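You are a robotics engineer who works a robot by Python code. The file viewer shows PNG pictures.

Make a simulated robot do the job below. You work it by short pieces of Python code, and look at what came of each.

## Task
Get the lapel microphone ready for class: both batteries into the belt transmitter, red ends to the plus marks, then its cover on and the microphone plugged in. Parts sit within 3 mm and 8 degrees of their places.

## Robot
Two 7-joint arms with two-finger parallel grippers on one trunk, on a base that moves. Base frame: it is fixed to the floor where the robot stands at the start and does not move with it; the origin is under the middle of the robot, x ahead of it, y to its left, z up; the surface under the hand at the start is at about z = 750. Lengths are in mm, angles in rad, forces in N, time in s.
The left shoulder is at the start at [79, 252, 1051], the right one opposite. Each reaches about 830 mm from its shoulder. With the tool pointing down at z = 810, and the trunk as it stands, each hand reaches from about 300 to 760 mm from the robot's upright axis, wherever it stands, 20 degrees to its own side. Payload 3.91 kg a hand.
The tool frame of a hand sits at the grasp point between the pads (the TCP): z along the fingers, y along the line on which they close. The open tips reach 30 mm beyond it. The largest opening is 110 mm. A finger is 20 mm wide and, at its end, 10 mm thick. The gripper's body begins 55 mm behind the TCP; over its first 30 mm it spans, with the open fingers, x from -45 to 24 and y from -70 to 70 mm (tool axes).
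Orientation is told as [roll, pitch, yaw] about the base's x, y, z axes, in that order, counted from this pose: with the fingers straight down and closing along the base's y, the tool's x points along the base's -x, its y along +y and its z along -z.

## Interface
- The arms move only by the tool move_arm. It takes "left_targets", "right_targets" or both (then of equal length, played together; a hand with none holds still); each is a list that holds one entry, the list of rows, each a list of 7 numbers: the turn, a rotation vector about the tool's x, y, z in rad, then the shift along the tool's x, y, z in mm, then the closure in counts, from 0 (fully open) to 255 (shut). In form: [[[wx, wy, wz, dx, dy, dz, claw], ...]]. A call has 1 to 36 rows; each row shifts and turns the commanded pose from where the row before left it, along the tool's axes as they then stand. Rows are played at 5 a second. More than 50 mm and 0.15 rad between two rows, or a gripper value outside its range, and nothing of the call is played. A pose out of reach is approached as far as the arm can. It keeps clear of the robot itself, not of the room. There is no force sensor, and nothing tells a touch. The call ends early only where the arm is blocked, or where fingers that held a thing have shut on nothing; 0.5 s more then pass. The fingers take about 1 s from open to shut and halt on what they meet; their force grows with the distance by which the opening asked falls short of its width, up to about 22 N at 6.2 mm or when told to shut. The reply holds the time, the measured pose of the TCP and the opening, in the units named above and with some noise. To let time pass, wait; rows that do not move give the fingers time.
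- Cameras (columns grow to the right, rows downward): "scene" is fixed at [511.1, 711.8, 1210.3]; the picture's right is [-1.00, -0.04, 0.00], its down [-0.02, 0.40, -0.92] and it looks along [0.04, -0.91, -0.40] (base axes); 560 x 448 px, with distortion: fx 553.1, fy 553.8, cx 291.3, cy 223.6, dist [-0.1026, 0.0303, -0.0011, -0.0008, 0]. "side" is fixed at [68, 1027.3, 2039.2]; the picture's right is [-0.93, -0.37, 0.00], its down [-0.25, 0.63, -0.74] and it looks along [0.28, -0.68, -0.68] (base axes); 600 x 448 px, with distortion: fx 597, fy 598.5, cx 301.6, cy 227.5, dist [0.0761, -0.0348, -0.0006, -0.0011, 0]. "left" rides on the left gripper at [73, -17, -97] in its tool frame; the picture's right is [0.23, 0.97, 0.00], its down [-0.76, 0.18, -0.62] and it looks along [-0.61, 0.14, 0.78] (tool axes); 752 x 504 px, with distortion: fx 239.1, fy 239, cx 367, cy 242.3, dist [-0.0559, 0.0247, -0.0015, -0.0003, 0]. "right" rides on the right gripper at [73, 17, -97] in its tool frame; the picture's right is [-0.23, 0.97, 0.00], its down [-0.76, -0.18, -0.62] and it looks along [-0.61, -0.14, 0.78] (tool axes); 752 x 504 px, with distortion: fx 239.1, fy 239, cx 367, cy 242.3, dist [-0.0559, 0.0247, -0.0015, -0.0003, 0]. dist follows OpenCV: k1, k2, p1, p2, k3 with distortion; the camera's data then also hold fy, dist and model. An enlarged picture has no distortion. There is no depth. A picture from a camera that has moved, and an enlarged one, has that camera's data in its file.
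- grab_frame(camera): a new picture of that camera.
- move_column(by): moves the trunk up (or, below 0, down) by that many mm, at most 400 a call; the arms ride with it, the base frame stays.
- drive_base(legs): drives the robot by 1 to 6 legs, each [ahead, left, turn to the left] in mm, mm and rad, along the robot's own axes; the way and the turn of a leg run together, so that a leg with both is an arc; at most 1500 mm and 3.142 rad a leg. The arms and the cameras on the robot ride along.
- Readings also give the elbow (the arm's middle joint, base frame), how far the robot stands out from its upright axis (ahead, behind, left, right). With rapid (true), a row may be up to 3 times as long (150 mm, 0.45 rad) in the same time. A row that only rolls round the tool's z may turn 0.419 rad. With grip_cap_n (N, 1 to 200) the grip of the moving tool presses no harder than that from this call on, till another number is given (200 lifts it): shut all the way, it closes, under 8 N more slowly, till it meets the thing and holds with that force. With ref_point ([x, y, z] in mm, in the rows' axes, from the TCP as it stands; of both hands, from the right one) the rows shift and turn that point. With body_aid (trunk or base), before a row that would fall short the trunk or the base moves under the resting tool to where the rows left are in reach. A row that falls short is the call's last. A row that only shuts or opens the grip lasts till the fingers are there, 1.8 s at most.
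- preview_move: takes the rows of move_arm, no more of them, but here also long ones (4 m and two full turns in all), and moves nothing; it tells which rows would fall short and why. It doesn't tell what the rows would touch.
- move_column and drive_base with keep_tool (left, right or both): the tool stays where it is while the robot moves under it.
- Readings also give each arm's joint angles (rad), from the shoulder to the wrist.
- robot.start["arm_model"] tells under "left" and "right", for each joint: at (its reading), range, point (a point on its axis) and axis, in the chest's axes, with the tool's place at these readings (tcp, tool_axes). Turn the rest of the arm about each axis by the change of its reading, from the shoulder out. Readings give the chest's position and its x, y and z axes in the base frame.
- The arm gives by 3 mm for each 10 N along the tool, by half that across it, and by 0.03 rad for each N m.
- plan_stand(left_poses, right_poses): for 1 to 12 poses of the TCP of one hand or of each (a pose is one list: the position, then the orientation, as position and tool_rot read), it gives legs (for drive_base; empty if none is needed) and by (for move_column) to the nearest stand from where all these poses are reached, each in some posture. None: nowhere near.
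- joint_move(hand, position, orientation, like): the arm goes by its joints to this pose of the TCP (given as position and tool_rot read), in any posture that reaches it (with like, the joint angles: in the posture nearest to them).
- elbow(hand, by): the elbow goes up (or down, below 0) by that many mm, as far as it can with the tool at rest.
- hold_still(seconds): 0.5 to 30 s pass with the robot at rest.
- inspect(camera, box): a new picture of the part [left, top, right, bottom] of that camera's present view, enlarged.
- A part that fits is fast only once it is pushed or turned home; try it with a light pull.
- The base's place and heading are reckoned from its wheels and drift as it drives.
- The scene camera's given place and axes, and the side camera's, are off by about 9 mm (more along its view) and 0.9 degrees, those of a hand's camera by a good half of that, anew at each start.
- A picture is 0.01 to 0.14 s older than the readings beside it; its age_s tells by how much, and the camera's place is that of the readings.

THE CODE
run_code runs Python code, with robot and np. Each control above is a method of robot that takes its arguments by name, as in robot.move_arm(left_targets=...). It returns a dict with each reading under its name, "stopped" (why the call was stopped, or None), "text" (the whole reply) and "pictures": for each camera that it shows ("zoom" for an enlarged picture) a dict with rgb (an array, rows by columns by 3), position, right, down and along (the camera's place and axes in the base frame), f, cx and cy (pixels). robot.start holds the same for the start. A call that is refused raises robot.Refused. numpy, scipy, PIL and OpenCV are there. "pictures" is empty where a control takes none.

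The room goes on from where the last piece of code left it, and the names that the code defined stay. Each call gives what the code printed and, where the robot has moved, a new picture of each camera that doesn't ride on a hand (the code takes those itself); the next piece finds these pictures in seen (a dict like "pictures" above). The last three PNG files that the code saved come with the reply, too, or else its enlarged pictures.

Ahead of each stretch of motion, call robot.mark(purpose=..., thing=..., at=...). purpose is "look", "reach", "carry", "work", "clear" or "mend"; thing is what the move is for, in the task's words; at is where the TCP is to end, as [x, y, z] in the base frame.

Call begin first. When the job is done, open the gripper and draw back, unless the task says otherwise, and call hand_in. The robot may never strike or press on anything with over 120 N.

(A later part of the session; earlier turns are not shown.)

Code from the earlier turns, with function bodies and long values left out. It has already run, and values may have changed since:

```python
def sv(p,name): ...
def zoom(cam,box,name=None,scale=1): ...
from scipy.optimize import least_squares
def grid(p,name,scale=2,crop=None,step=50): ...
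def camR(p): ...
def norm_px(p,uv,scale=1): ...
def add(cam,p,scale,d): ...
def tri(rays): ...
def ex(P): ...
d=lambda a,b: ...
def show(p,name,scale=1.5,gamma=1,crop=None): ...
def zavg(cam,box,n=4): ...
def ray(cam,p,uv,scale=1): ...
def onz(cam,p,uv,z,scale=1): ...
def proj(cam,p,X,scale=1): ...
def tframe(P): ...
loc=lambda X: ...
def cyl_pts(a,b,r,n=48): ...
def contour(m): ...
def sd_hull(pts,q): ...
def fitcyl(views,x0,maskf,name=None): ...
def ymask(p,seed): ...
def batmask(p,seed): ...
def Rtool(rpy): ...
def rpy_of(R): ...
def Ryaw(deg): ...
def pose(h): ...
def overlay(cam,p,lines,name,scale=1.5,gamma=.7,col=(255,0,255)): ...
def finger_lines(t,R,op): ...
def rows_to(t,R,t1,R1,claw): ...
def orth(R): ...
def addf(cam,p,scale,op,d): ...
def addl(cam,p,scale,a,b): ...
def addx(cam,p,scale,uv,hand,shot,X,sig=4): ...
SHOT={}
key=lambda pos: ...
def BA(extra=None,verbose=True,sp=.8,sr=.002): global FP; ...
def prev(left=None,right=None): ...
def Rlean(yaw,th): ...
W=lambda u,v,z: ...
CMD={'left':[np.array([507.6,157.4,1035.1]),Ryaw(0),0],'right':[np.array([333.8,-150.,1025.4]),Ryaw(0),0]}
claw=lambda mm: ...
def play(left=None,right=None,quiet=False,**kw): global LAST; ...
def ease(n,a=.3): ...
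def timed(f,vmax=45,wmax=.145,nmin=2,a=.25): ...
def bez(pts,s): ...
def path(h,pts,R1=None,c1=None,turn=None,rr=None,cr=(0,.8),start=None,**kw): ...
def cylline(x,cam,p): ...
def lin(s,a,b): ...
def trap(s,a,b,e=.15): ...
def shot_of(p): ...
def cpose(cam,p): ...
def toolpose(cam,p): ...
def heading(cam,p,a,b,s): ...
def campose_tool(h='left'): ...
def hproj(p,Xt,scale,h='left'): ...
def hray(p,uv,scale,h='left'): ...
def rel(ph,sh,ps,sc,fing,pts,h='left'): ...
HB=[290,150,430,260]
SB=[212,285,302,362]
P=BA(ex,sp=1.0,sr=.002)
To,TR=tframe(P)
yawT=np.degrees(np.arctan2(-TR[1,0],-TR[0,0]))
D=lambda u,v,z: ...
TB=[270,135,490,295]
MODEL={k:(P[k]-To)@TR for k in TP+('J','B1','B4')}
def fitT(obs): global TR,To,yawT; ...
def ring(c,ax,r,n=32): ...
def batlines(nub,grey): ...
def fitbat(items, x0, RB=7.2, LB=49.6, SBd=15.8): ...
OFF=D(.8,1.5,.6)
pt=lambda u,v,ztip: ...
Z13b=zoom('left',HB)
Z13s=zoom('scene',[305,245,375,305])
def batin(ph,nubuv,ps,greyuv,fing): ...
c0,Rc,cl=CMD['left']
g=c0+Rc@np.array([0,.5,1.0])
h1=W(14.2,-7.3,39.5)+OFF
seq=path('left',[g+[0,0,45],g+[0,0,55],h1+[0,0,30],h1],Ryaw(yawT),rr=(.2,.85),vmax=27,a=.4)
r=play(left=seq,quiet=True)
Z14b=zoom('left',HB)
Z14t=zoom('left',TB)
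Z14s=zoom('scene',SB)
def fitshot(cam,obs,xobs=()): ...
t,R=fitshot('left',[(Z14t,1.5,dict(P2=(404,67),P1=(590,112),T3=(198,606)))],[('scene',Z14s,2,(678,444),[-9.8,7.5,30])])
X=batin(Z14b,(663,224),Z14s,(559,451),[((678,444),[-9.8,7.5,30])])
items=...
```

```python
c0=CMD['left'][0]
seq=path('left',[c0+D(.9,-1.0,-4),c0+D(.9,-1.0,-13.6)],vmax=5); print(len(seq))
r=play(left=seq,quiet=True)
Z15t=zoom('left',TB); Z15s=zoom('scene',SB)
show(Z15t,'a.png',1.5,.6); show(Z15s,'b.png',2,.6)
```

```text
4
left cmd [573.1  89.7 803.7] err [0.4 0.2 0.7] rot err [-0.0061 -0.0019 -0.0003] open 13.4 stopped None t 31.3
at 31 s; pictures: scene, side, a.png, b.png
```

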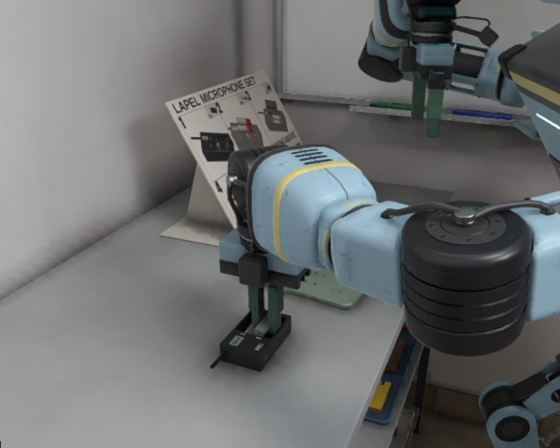

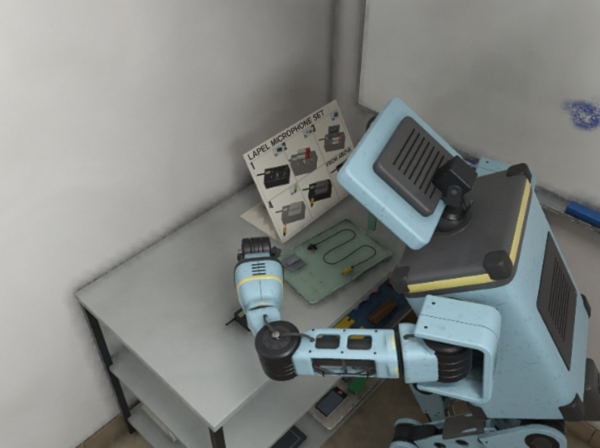

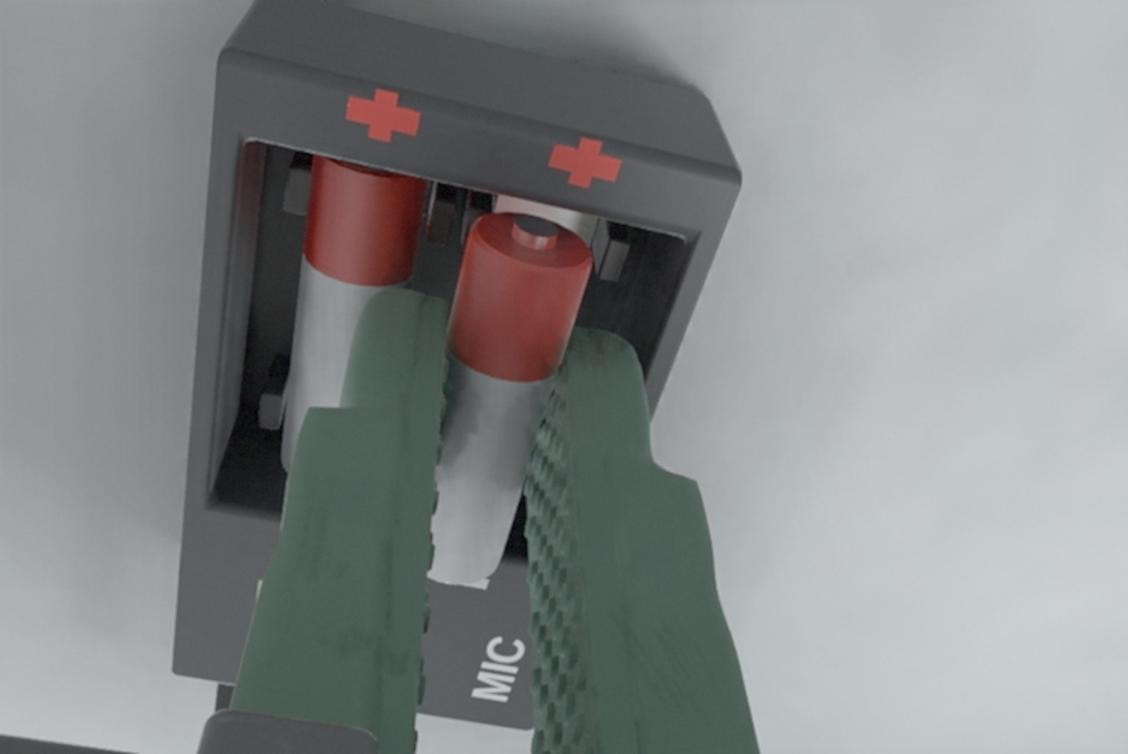

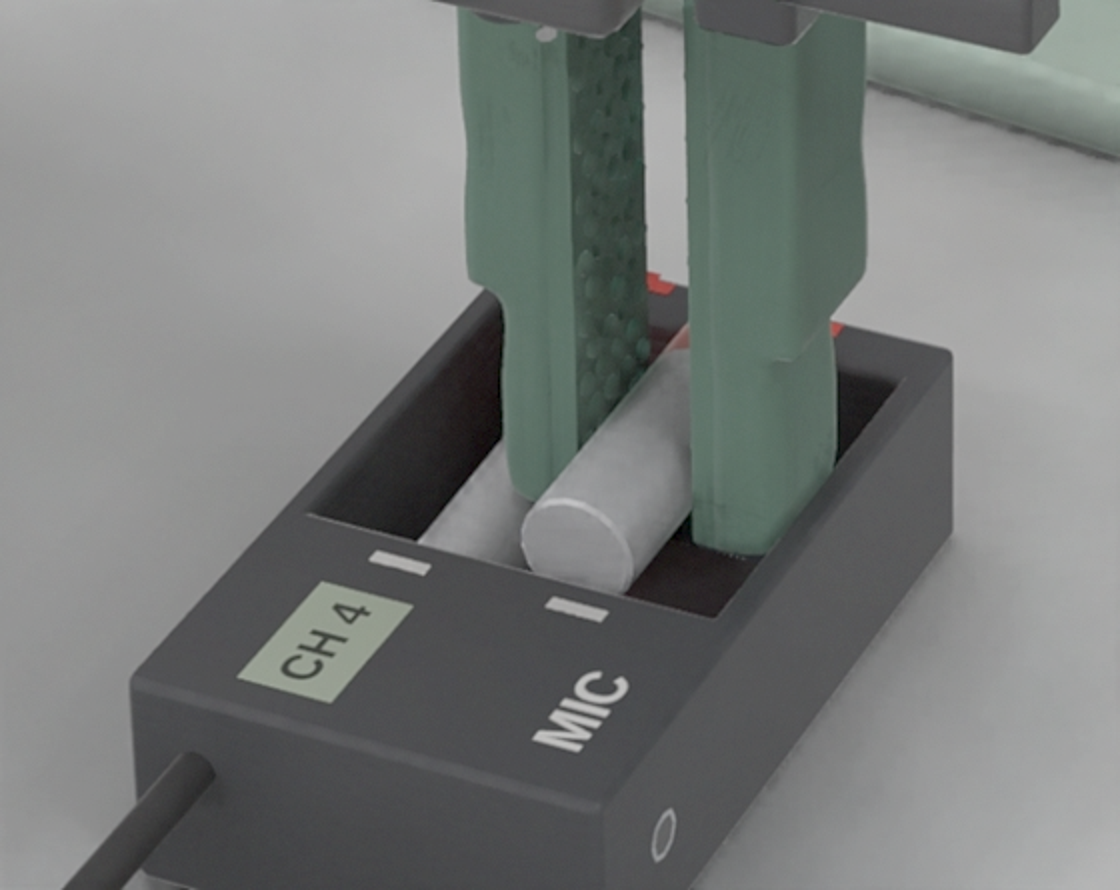

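```python
t,R=fitshot('left',[(Z15t,1.5,dict(P2=(383,115),P1=(585,163),T3=(171,673)))],[('scene',Z15s,2,(693,544),[-9.8,7.5,30]),('scene',Z15s,2,(577,552),X-[49.6,0,0])])
n_,g_=loc(t+R@X),loc(t+R@(X-[49.6,0,0])); print('nub',n_,'grey',g_)
if 38.0<n_[0]<39.4 and -8.6<n_[1]<-6.5:
    c0,Rc,_=CMD['left']
    robot.mark(purpose='clear',thing='second battery',at=[float(v) for v in c0+D(0,0,9)])
    seq=[(c0,Rc,214.)]+path('left',[c0+D(0,0,6),c0+D(0,-2,9.5)],start=[c0,Rc,214.],vmax=5)
    r=play(left=seq,quiet=True)
    Z16t=zoom('left',TB); Z16s=zoom('scene',SB); Z16b=zoom('left',[325,150,420,250]); Z16c=zoom('scene',[243,308,293,343])
    BL=batlines(W(38.8,-11.4,-4.7),W(-10.8,-11.4,-4.7))
    show(Z16t,'a.png',1.5,.6); overlay('scene',Z16s,[[To+TR@MODEL[k]] for k in ('P2','M1','M2','Lb','Lc')],'b.png',2,.6); overlay('scene',Z16c,BL,'c.png',2,.6)
```

```text
tcp [14.5 -7.8 26.5] rpy [-0.2   0.3  68.71] cmd [15.9 -6.8 26.5] cost 6.0
nub [39.1 -7.7  3.1] grey [-10.5  -7.8   2.9]
left cmd [571.2  90.5 813.2] err [ 0.2  0.8 -0.2] rot err [-0.0089 -0.0008 -0.0012] open 17.5 stopped None t 32.8
at 33 s; pictures: scene, side, a.png, b.png, c.png
```

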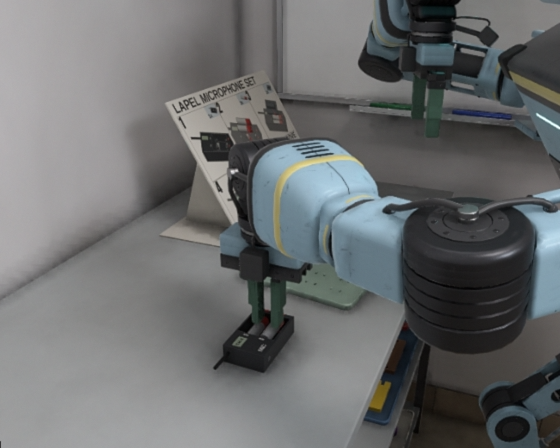

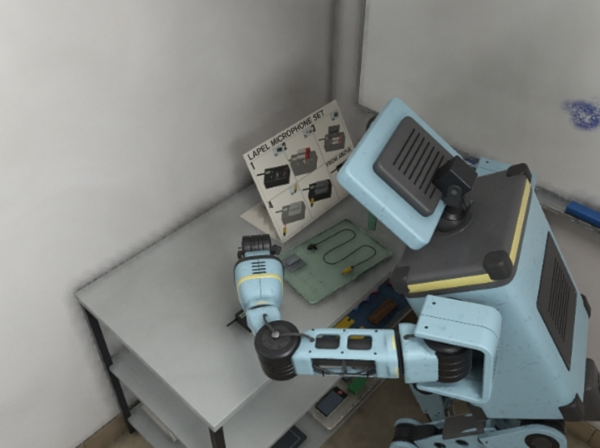

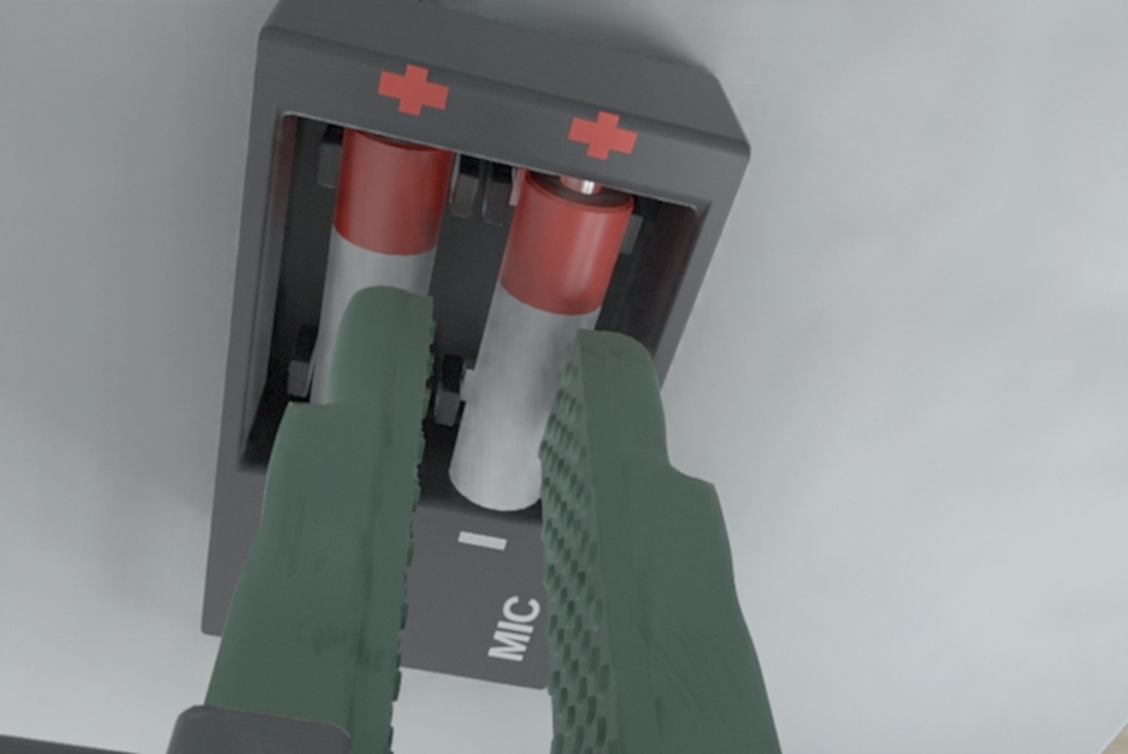

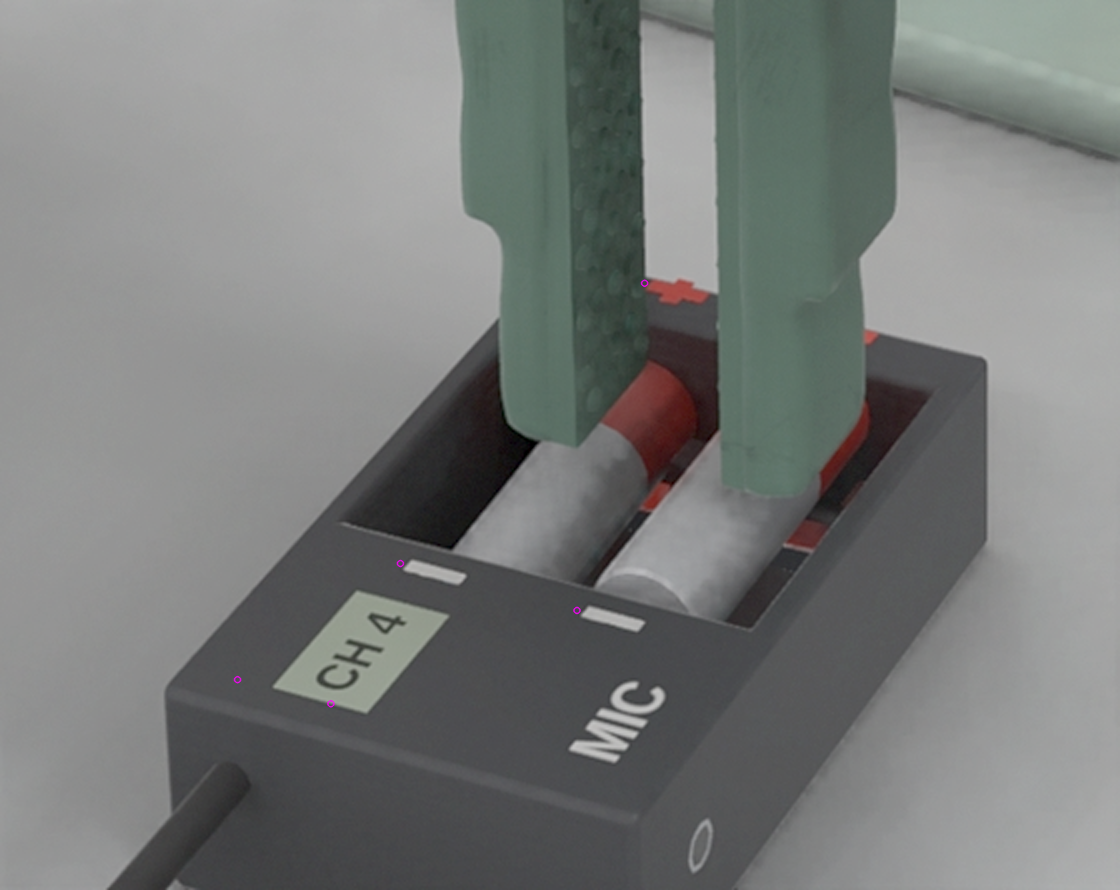

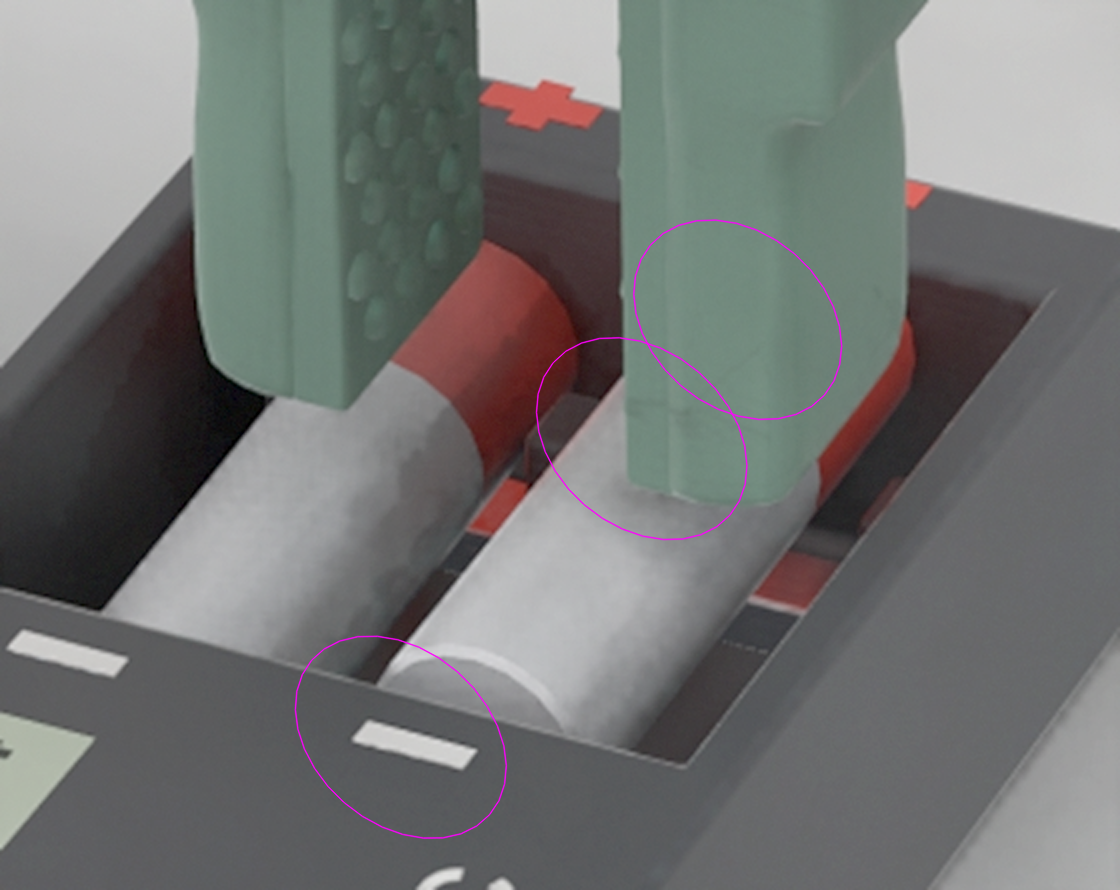

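```python
fitT([('scene',Z16s,2,dict(P2=(679,291),M1=(613,618),M2=(435,572),La=(449,614),Lb=(368,713),Lc=(273,688),Ld=(356,590),J=(701,845)))])
t,R=fitshot('left',[(Z16t,1.5,dict(P2=(413,90),P1=(603,135),T3=(200,633),M1=(482,541)))],[('scene',Z16s,2,(576,446),[-9.8,-9.5,30]),('scene',Z16s,2,(722,485),[-9.8,9.5,30])])
items=[('left',Z16t,1.5,'band',[(501,286),(535,307),(570,314),(598,309)]),('left',Z16t,1.5,'grey',[(452,483),(475,503),(510,511),(535,504)]),('left',Z16t,1.5,'red',[(530,183),(560,200),(600,210),(630,206)]),('left',Z16t,1.5,'side',[(523,190),(452,460),(631,220),(594,328)]),
('scene',Z16c,2,'grey',[(385,675),(450,646),(520,672),(565,728)]),('scene',Z16c,2,'side',[(410,640),(620,382),(640,745),(900,400)]),('scene',Z16c,2,'band',[(818,470),(820,495)])]
cA,aA=fitbat(items,np.array([14,-11,-5,0,0.]),SBd=16.3)
```

```text
transmitter [580.91 103.57 777.24] 68.53 rms 0.84
tcp [14.1 -5.1 36.1] rpy [-0.06  0.4  68.68] cmd [15.7 -4.2 36. ] cost 4.5
nub [ 39.3 -11.6  -5.5] grey [-10.3 -11.6  -4.6] yaw,pitch [-0.1 -1. ] rms 0.27
at 33 s; pictures: none, as the robot has not moved
```

```python
OFF=D(1.3,1.0,.1)
robot.mark(purpose='work',thing='second battery',at=[float(v) for v in W(14,-11.4,26.4)])
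seq=path('left',[pt(14.2,-11.5,6)],Ryaw(yawT),255,nmin=3,cr=(0,.5))
for z in (3.5,.5,-2.5,-5.5,-8,-9): seq.append((pt(14.2,-11.4,z),Ryaw(yawT),255))
r=play(left=seq,quiet=True)
Z17t=zoom('left',TB); Z17s=zoom('scene',SB); print(loc(toolpose('left',Z17t)[0]),loc(pose('left')[0]))
show(Z17t,'a.png',1.5,.6); overlay('scene',Z17s,[[To+TR@MODEL[k]] for k in ('P2','M1','M2','Lb','Lc')]+batlines(W(38.8,-11.4,-10.9),W(-10.8,-11.4,-10.9)),'b.png',2,.6);
Z17c=zoom('scene',[252,250,306,282]); overlay('scene',Z17c,[[P[k]] for k in ('C1','C2','C3','C4')],'c.png',2,.6);
```

```text
left cmd [565.6  92.9 798.3] err [-1.2 -0.   4.7] rot err [-0.0063 -0.0051  0.0029] open 0.1 stopped None t 34.7
[ 15.2 -11.8  25.3] [ 16.  -11.5  25.8]
at 35 s; pictures: scene, side, a.png, b.png, c.png
```

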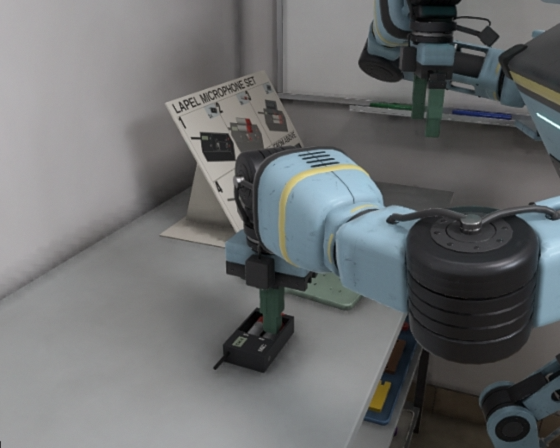

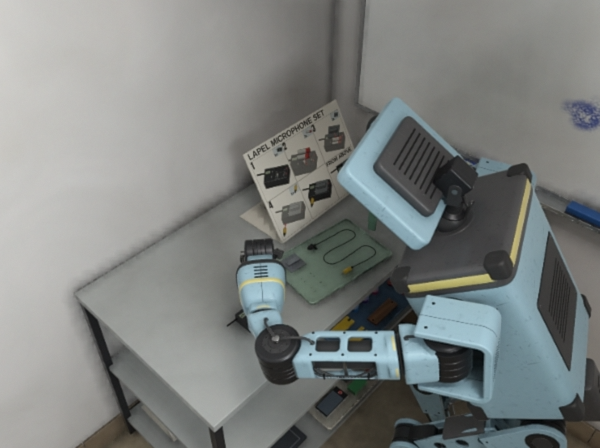

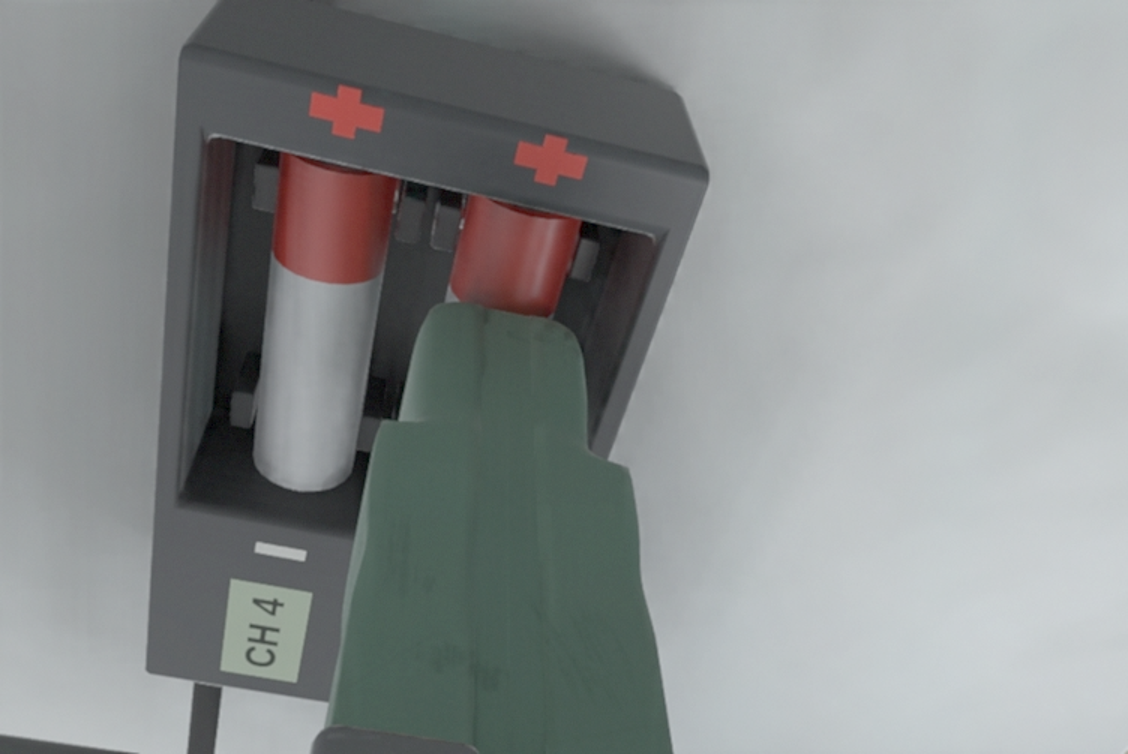

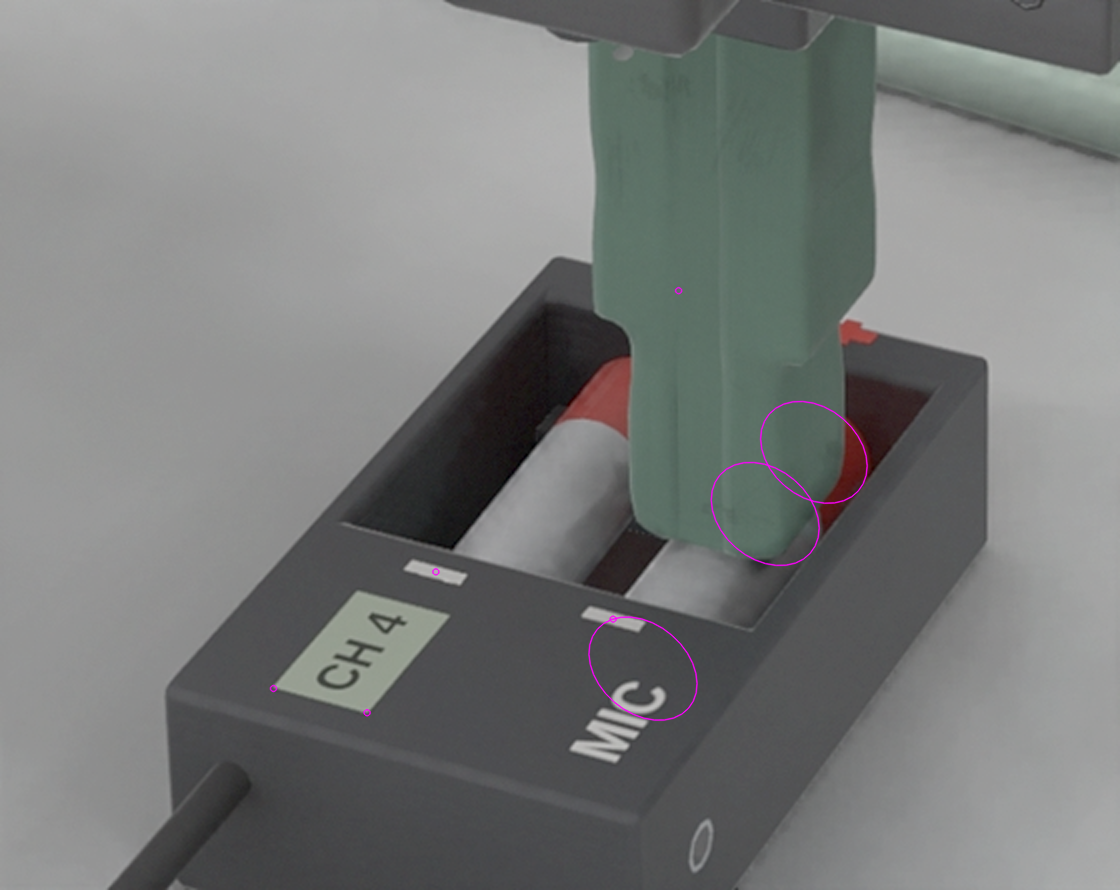

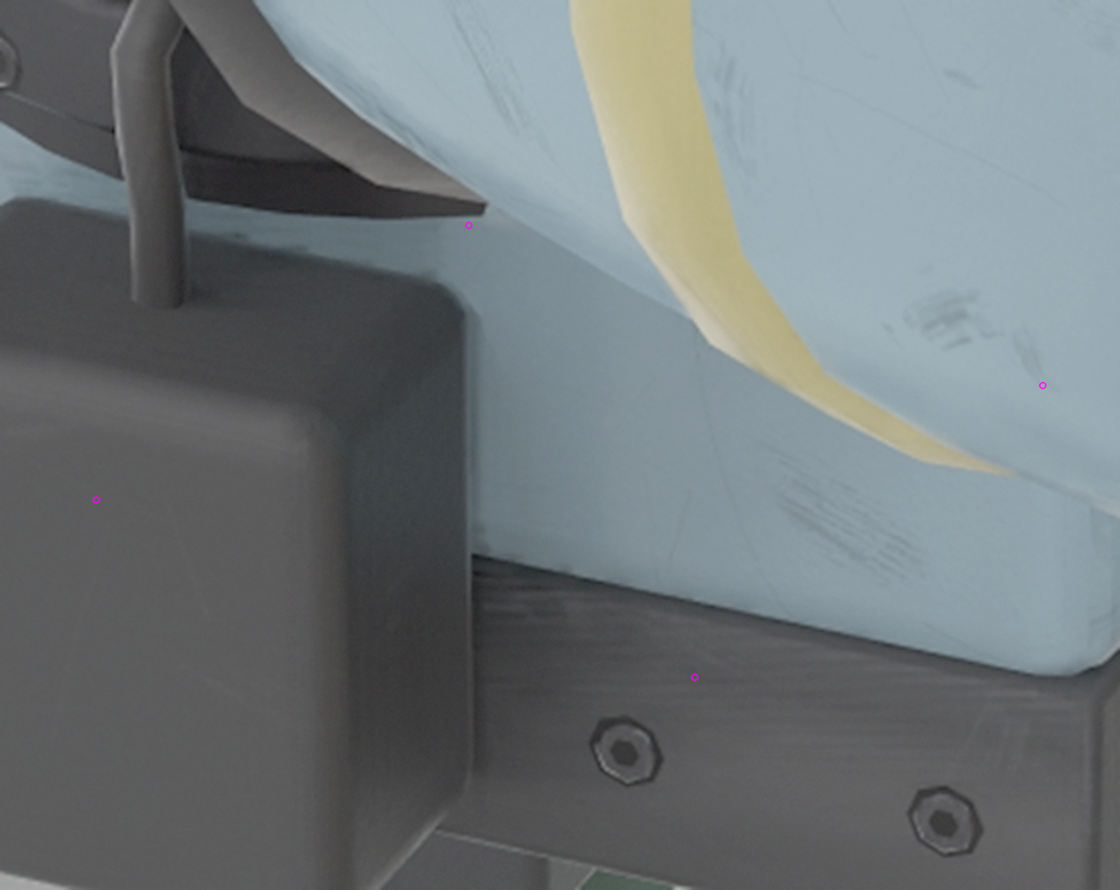

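```python
Cc=np.mean([P[k] for k in ('C1','C2','C3','C4')],0)+[-.55,.2,0]; dc=P['C2']-P['C1']+P['C3']-P['C4']; dn=P['C1']-P['C4']+P['C2']-P['C3']
hc=(np.degrees(np.arctan2(dc[1],dc[0]))+np.degrees(np.arctan2(dn[1],dn[0]))-90)/2; print(Cc,hc)
g=Cc+[0,0,31.6]; gc=g+[.2,-1,.3]; c0=CMD['left'][0]
seq=path('left',[c0+[0,0,40],c0+[0,0,55],gc+[0,0,70],gc+[0,0,40],gc],Ryaw(hc),claw(36),rr=(.2,.8),cr=(.25,.6),vmax=30,a=.35); print(len(seq))
print(prev(left=seq))
robot.mark(purpose='reach',thing='cover',at=[float(v) for v in g])
r=play(left=seq)
CB=[275,150,465,285]
Z18b=zoom('left',CB); Z18s=zoom('scene',[250,238,310,285]); Z18t=zoom('scene',[238,305,298,347]); t,R=toolpose('left',Z18b); print(t)
overlay('left',Z18b,finger_lines(t,R,r['left_opening']+1.4)+[[P[k]] for k in ('C1','C2','C3','C4')],'a.png'); overlay('scene',Z18s,finger_lines(t,R,r['left_opening']+1.4),'b.png',2);
overlay('scene',Z18t,batlines(W(38.8,11.4,-10.9),W(-10.8,11.4,-10.9))+batlines(W(38.8,-11.4,-10.9),W(-10.8,-11.4,-10.9)),'c.png',2,.6);
```

```text
[ 564.76901453 -115.16360703  758.09976541] 61.34313162067828
14
every row is in reach
left cmd [ 565.  -116.2  790. ] err [-0.4 -0.   0.3] rot err [-0.0068 -0.002   0.0014] open 36.6 stopped None t 38.0
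time_s: 38.0
left_position: [564.6, -116.2, 790.3]
left_tool_rot: [-0.005, 0.005, 1.072]
left_opening: 36.6
left_joint angles: [1.974, -0.258, -1.508, 0.803, 1.377, -1.529, 2.131]
left_elbow: [390.1, 138.3, 998.1]
right_position: [334.0, -150.6, 1024.9]
right_tool_rot: [-0.001, 0.002, 0.0]
right_opening: 109.7
right_joint angles: [2.196, 0.623, -0.998, 2.288, 2.025, -1.983, 1.773]
right_elbow: [361.6, -429.2, 1078.9]
left joints allow a turn about the tool's z of: [5.061, -0.873]
trunk travel left (down, up): [-312.0, 203.0]
robot x, y, heading: [2.6, -4.3, -0.001]
stands out: [625.0, 314.0, 319.0, 502.0]
chest position: [62.3, -0.2, 1061.0]
chest axes: [[0.839, 0.0, -0.5441], [0.0, 1.0, 0.0001], [0.5441, -0.0001, 0.839]]
[ 565.38496784 -115.05099706  791.49780993]
at 38 s; pictures: scene, side, a.png, b.png, c.png
```

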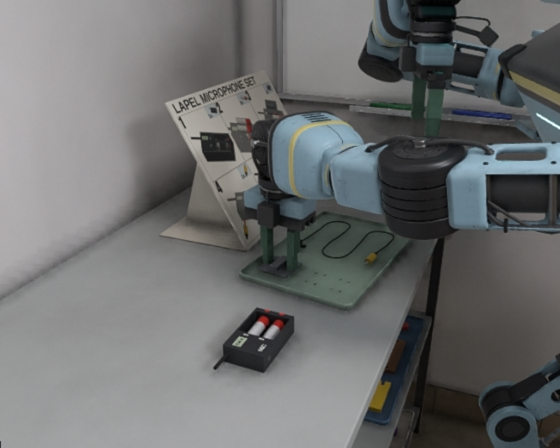

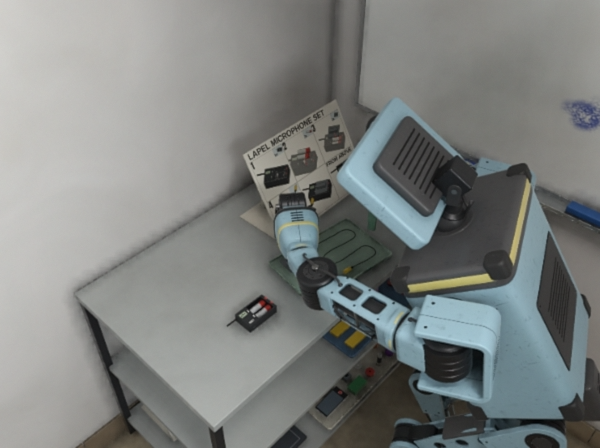

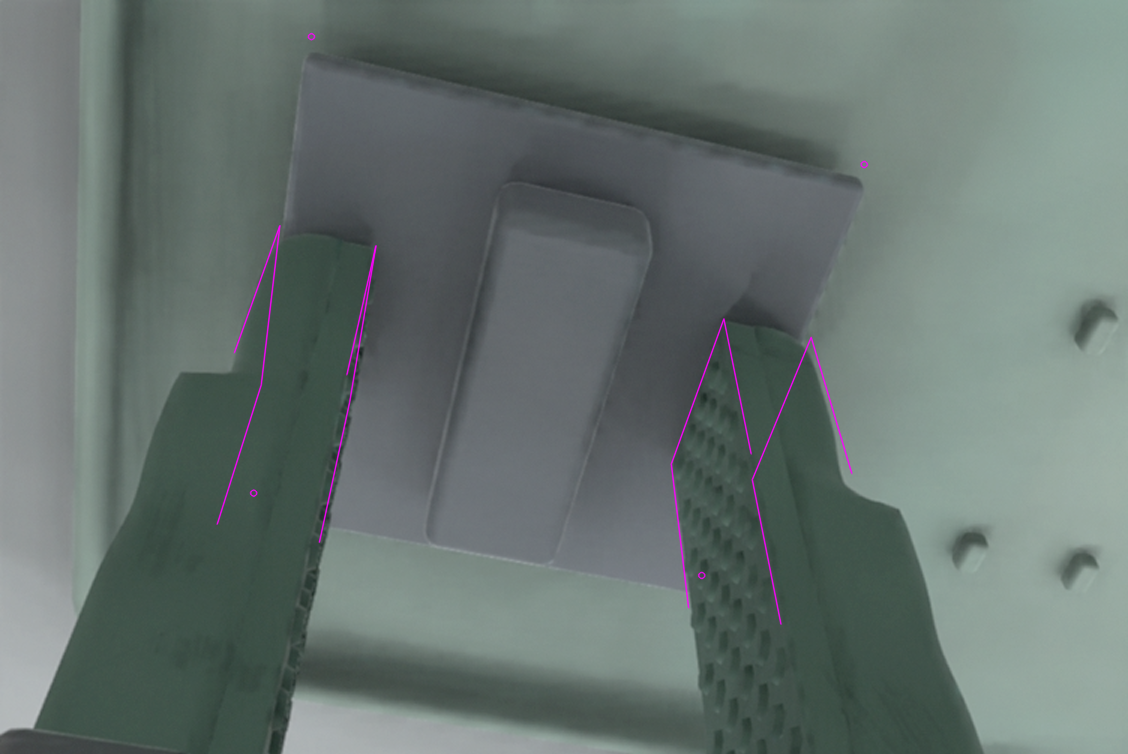

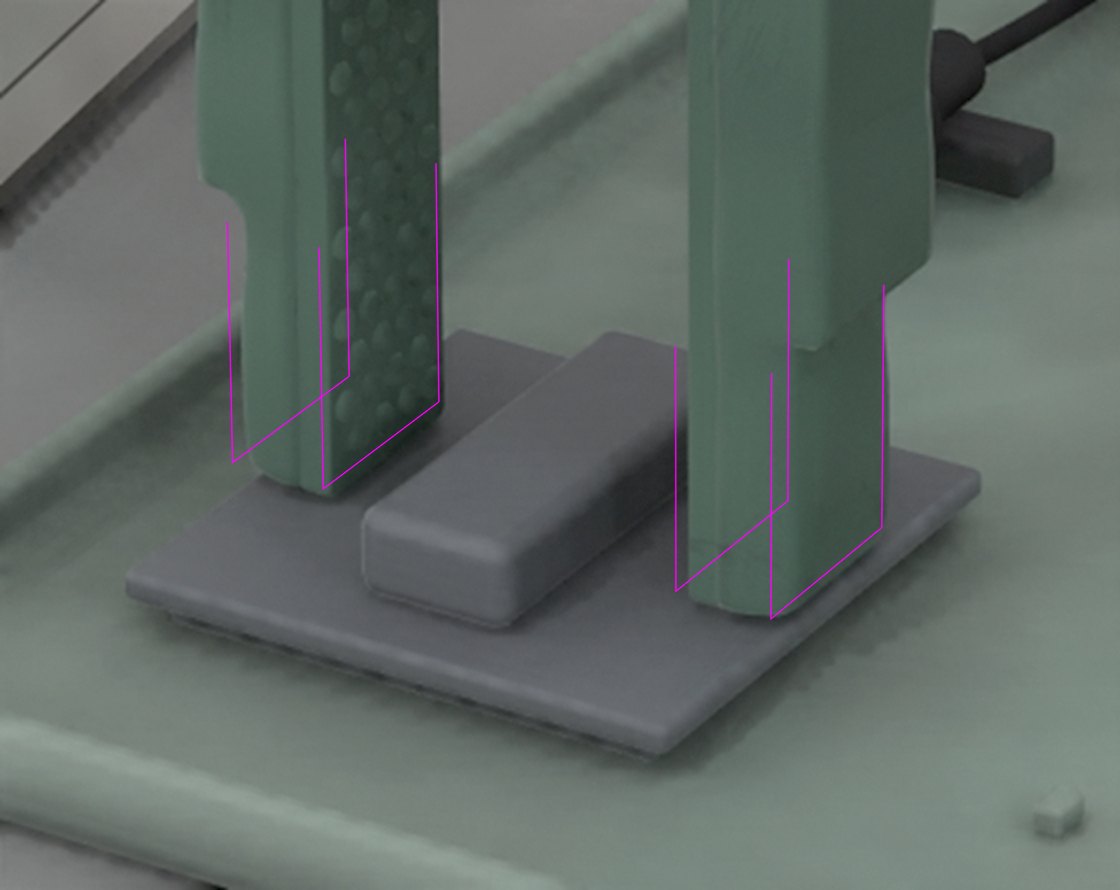

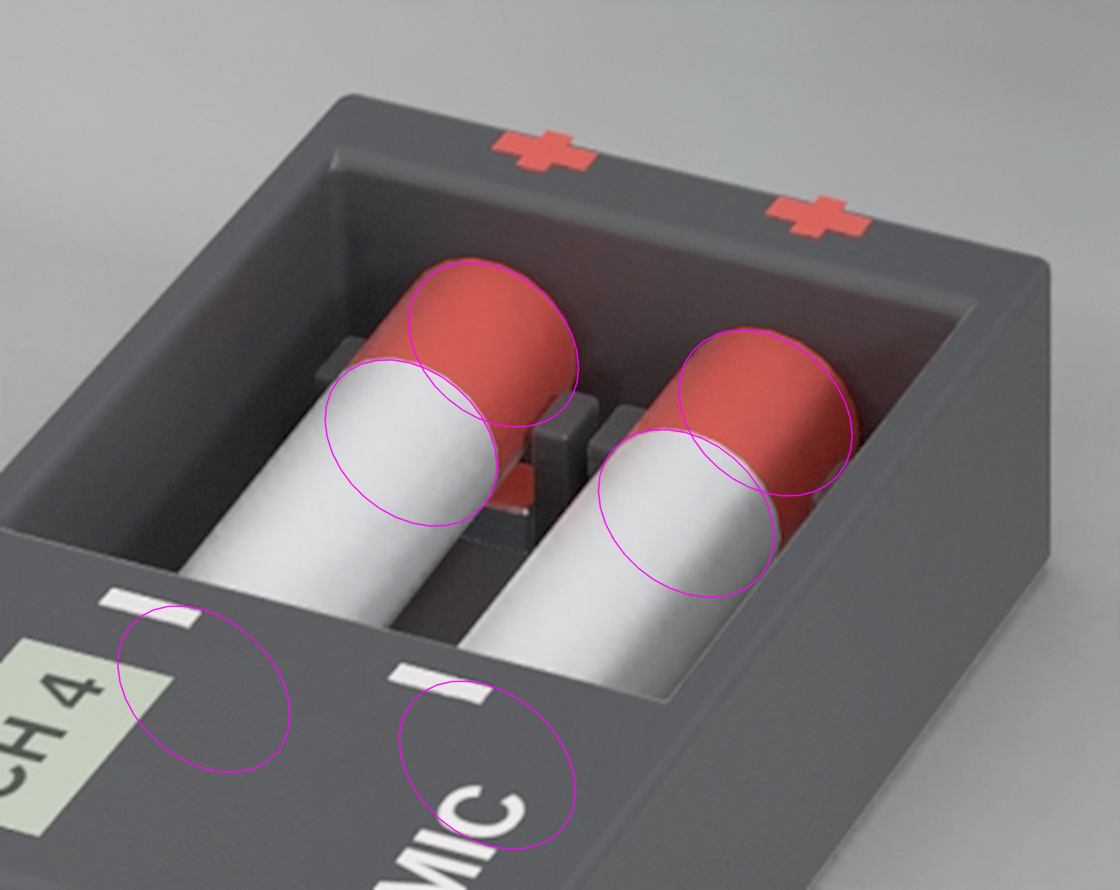

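```python
t,R,X,c=rel(Z18b,1.5,Z18s,2,[((333,496),[-9.8,-19,30]),((443,412),[9.8,-19,30]),((689,602),[-9.8,19,30])],[((305,62),(459,328)),((864,188),(982,470))]); print(t,X,c)
zc=X[:,2].mean(); dz=np.clip(zc-30.5,0,2.5); print(dz)
for q in ((124,577),(668,738)):
    o,n=ray('scene',Z18s,q,2); o=R.T@(o-t); n=R.T@n; print(o+n*(zc-o[2])/n[2])
c0,Rc,cl=CMD['left']; g=c0+Rc@np.array([0,X[:,1].mean(),dz])
r=play(left=[(g,Rc,cl),(g,Rc,255)],quiet=True)
Z19b=zoom('left',CB); Z19s=zoom('scene',[250,238,310,285]); show(Z19b,'a.png',1.5,.7); show(Z19s,'b.png',2,.7)
```

```text
[ 564.44203532 -114.25847996  790.90027718] [[ 26.99608033 -28.5031111   31.33916894]
 [ 27.2696285   28.67459497  31.10064326]] 4.795749033133397
0.719906101235896
[-30.48101485 -28.42198052  31.2199061 ]
[-30.29897547  29.37939453  31.2199061 ]
left cmd [ 564.9 -116.1  789.3] err [1.  0.4 0.9] rot err [-0.0068 -0.002   0.0014] open 15.1 stopped None t 38.9
at 39 s; pictures: scene, side, a.png, b.png
```

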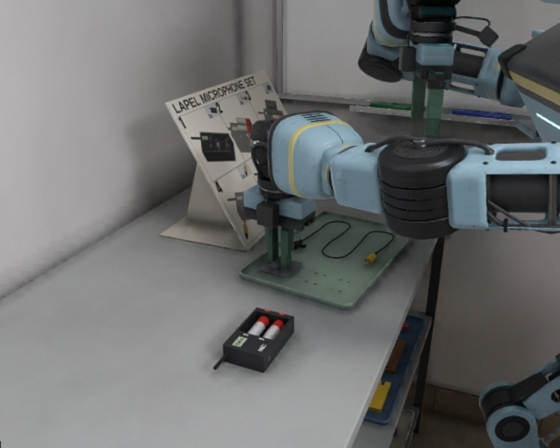

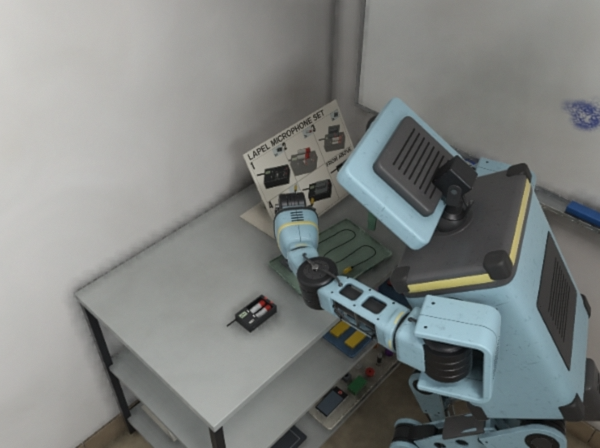

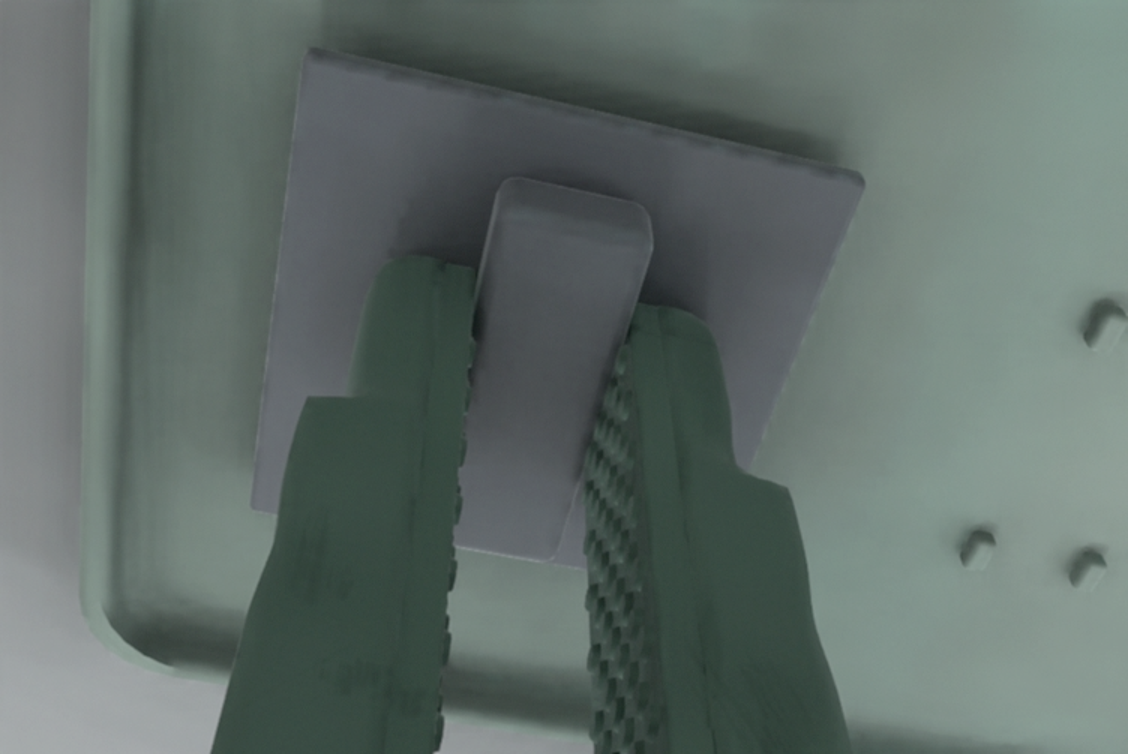

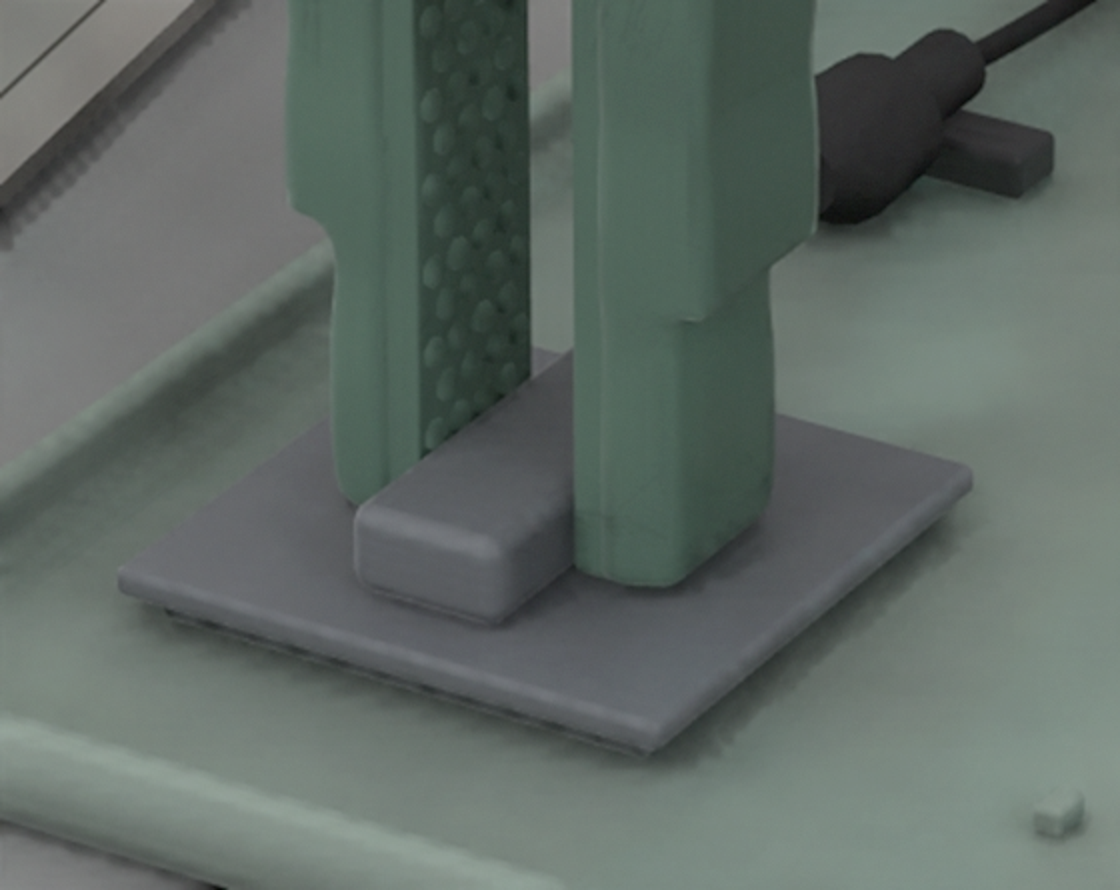

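```python
g=CMD['left'][0]; h1=W(15.1,0,42)+OFF
seq=path('left',[g+[0,0,45],g+[0,0,55],h1+[0,0,30],h1],Ryaw(yawT-.1),rr=(.2,.85),vmax=30,a=.4); print(len(seq),[np.round(q[0]).tolist() for q in seq])
robot.mark(purpose='carry',thing='cover',at=[float(v) for v in W(15.1,0,33)])
r=play(left=seq,quiet=True)
CB2=[275,132,470,290]
Z20b=zoom('left',CB2); Z20s=zoom('scene',SB); show(Z20b,'a.png',1.5,.6); show(Z20s,'b.png',2,.6)
```

```text
14 [[565.0, -116.0, 792.0], [565.0, -116.0, 799.0], [565.0, -114.0, 812.0], [566.0, -102.0, 825.0], [567.0, -81.0, 833.0], [568.0, -54.0, 838.0], [570.0, -26.0, 840.0], [571.0, 3.0, 840.0], [573.0, 30.0, 838.0], [574.0, 53.0, 835.0], [575.0, 70.0, 832.0], [576.0, 82.0, 827.0], [576.0, 87.0, 822.0], [576.0, 88.0, 819.0]]
left cmd [575.8  87.9 819.3] err [-0.8  0.3 -0.6] rot err [-0.003  -0.0021  0.0006] open 15.1 stopped None t 42.0
at 42 s; pictures: scene, side, a.png, b.png
```

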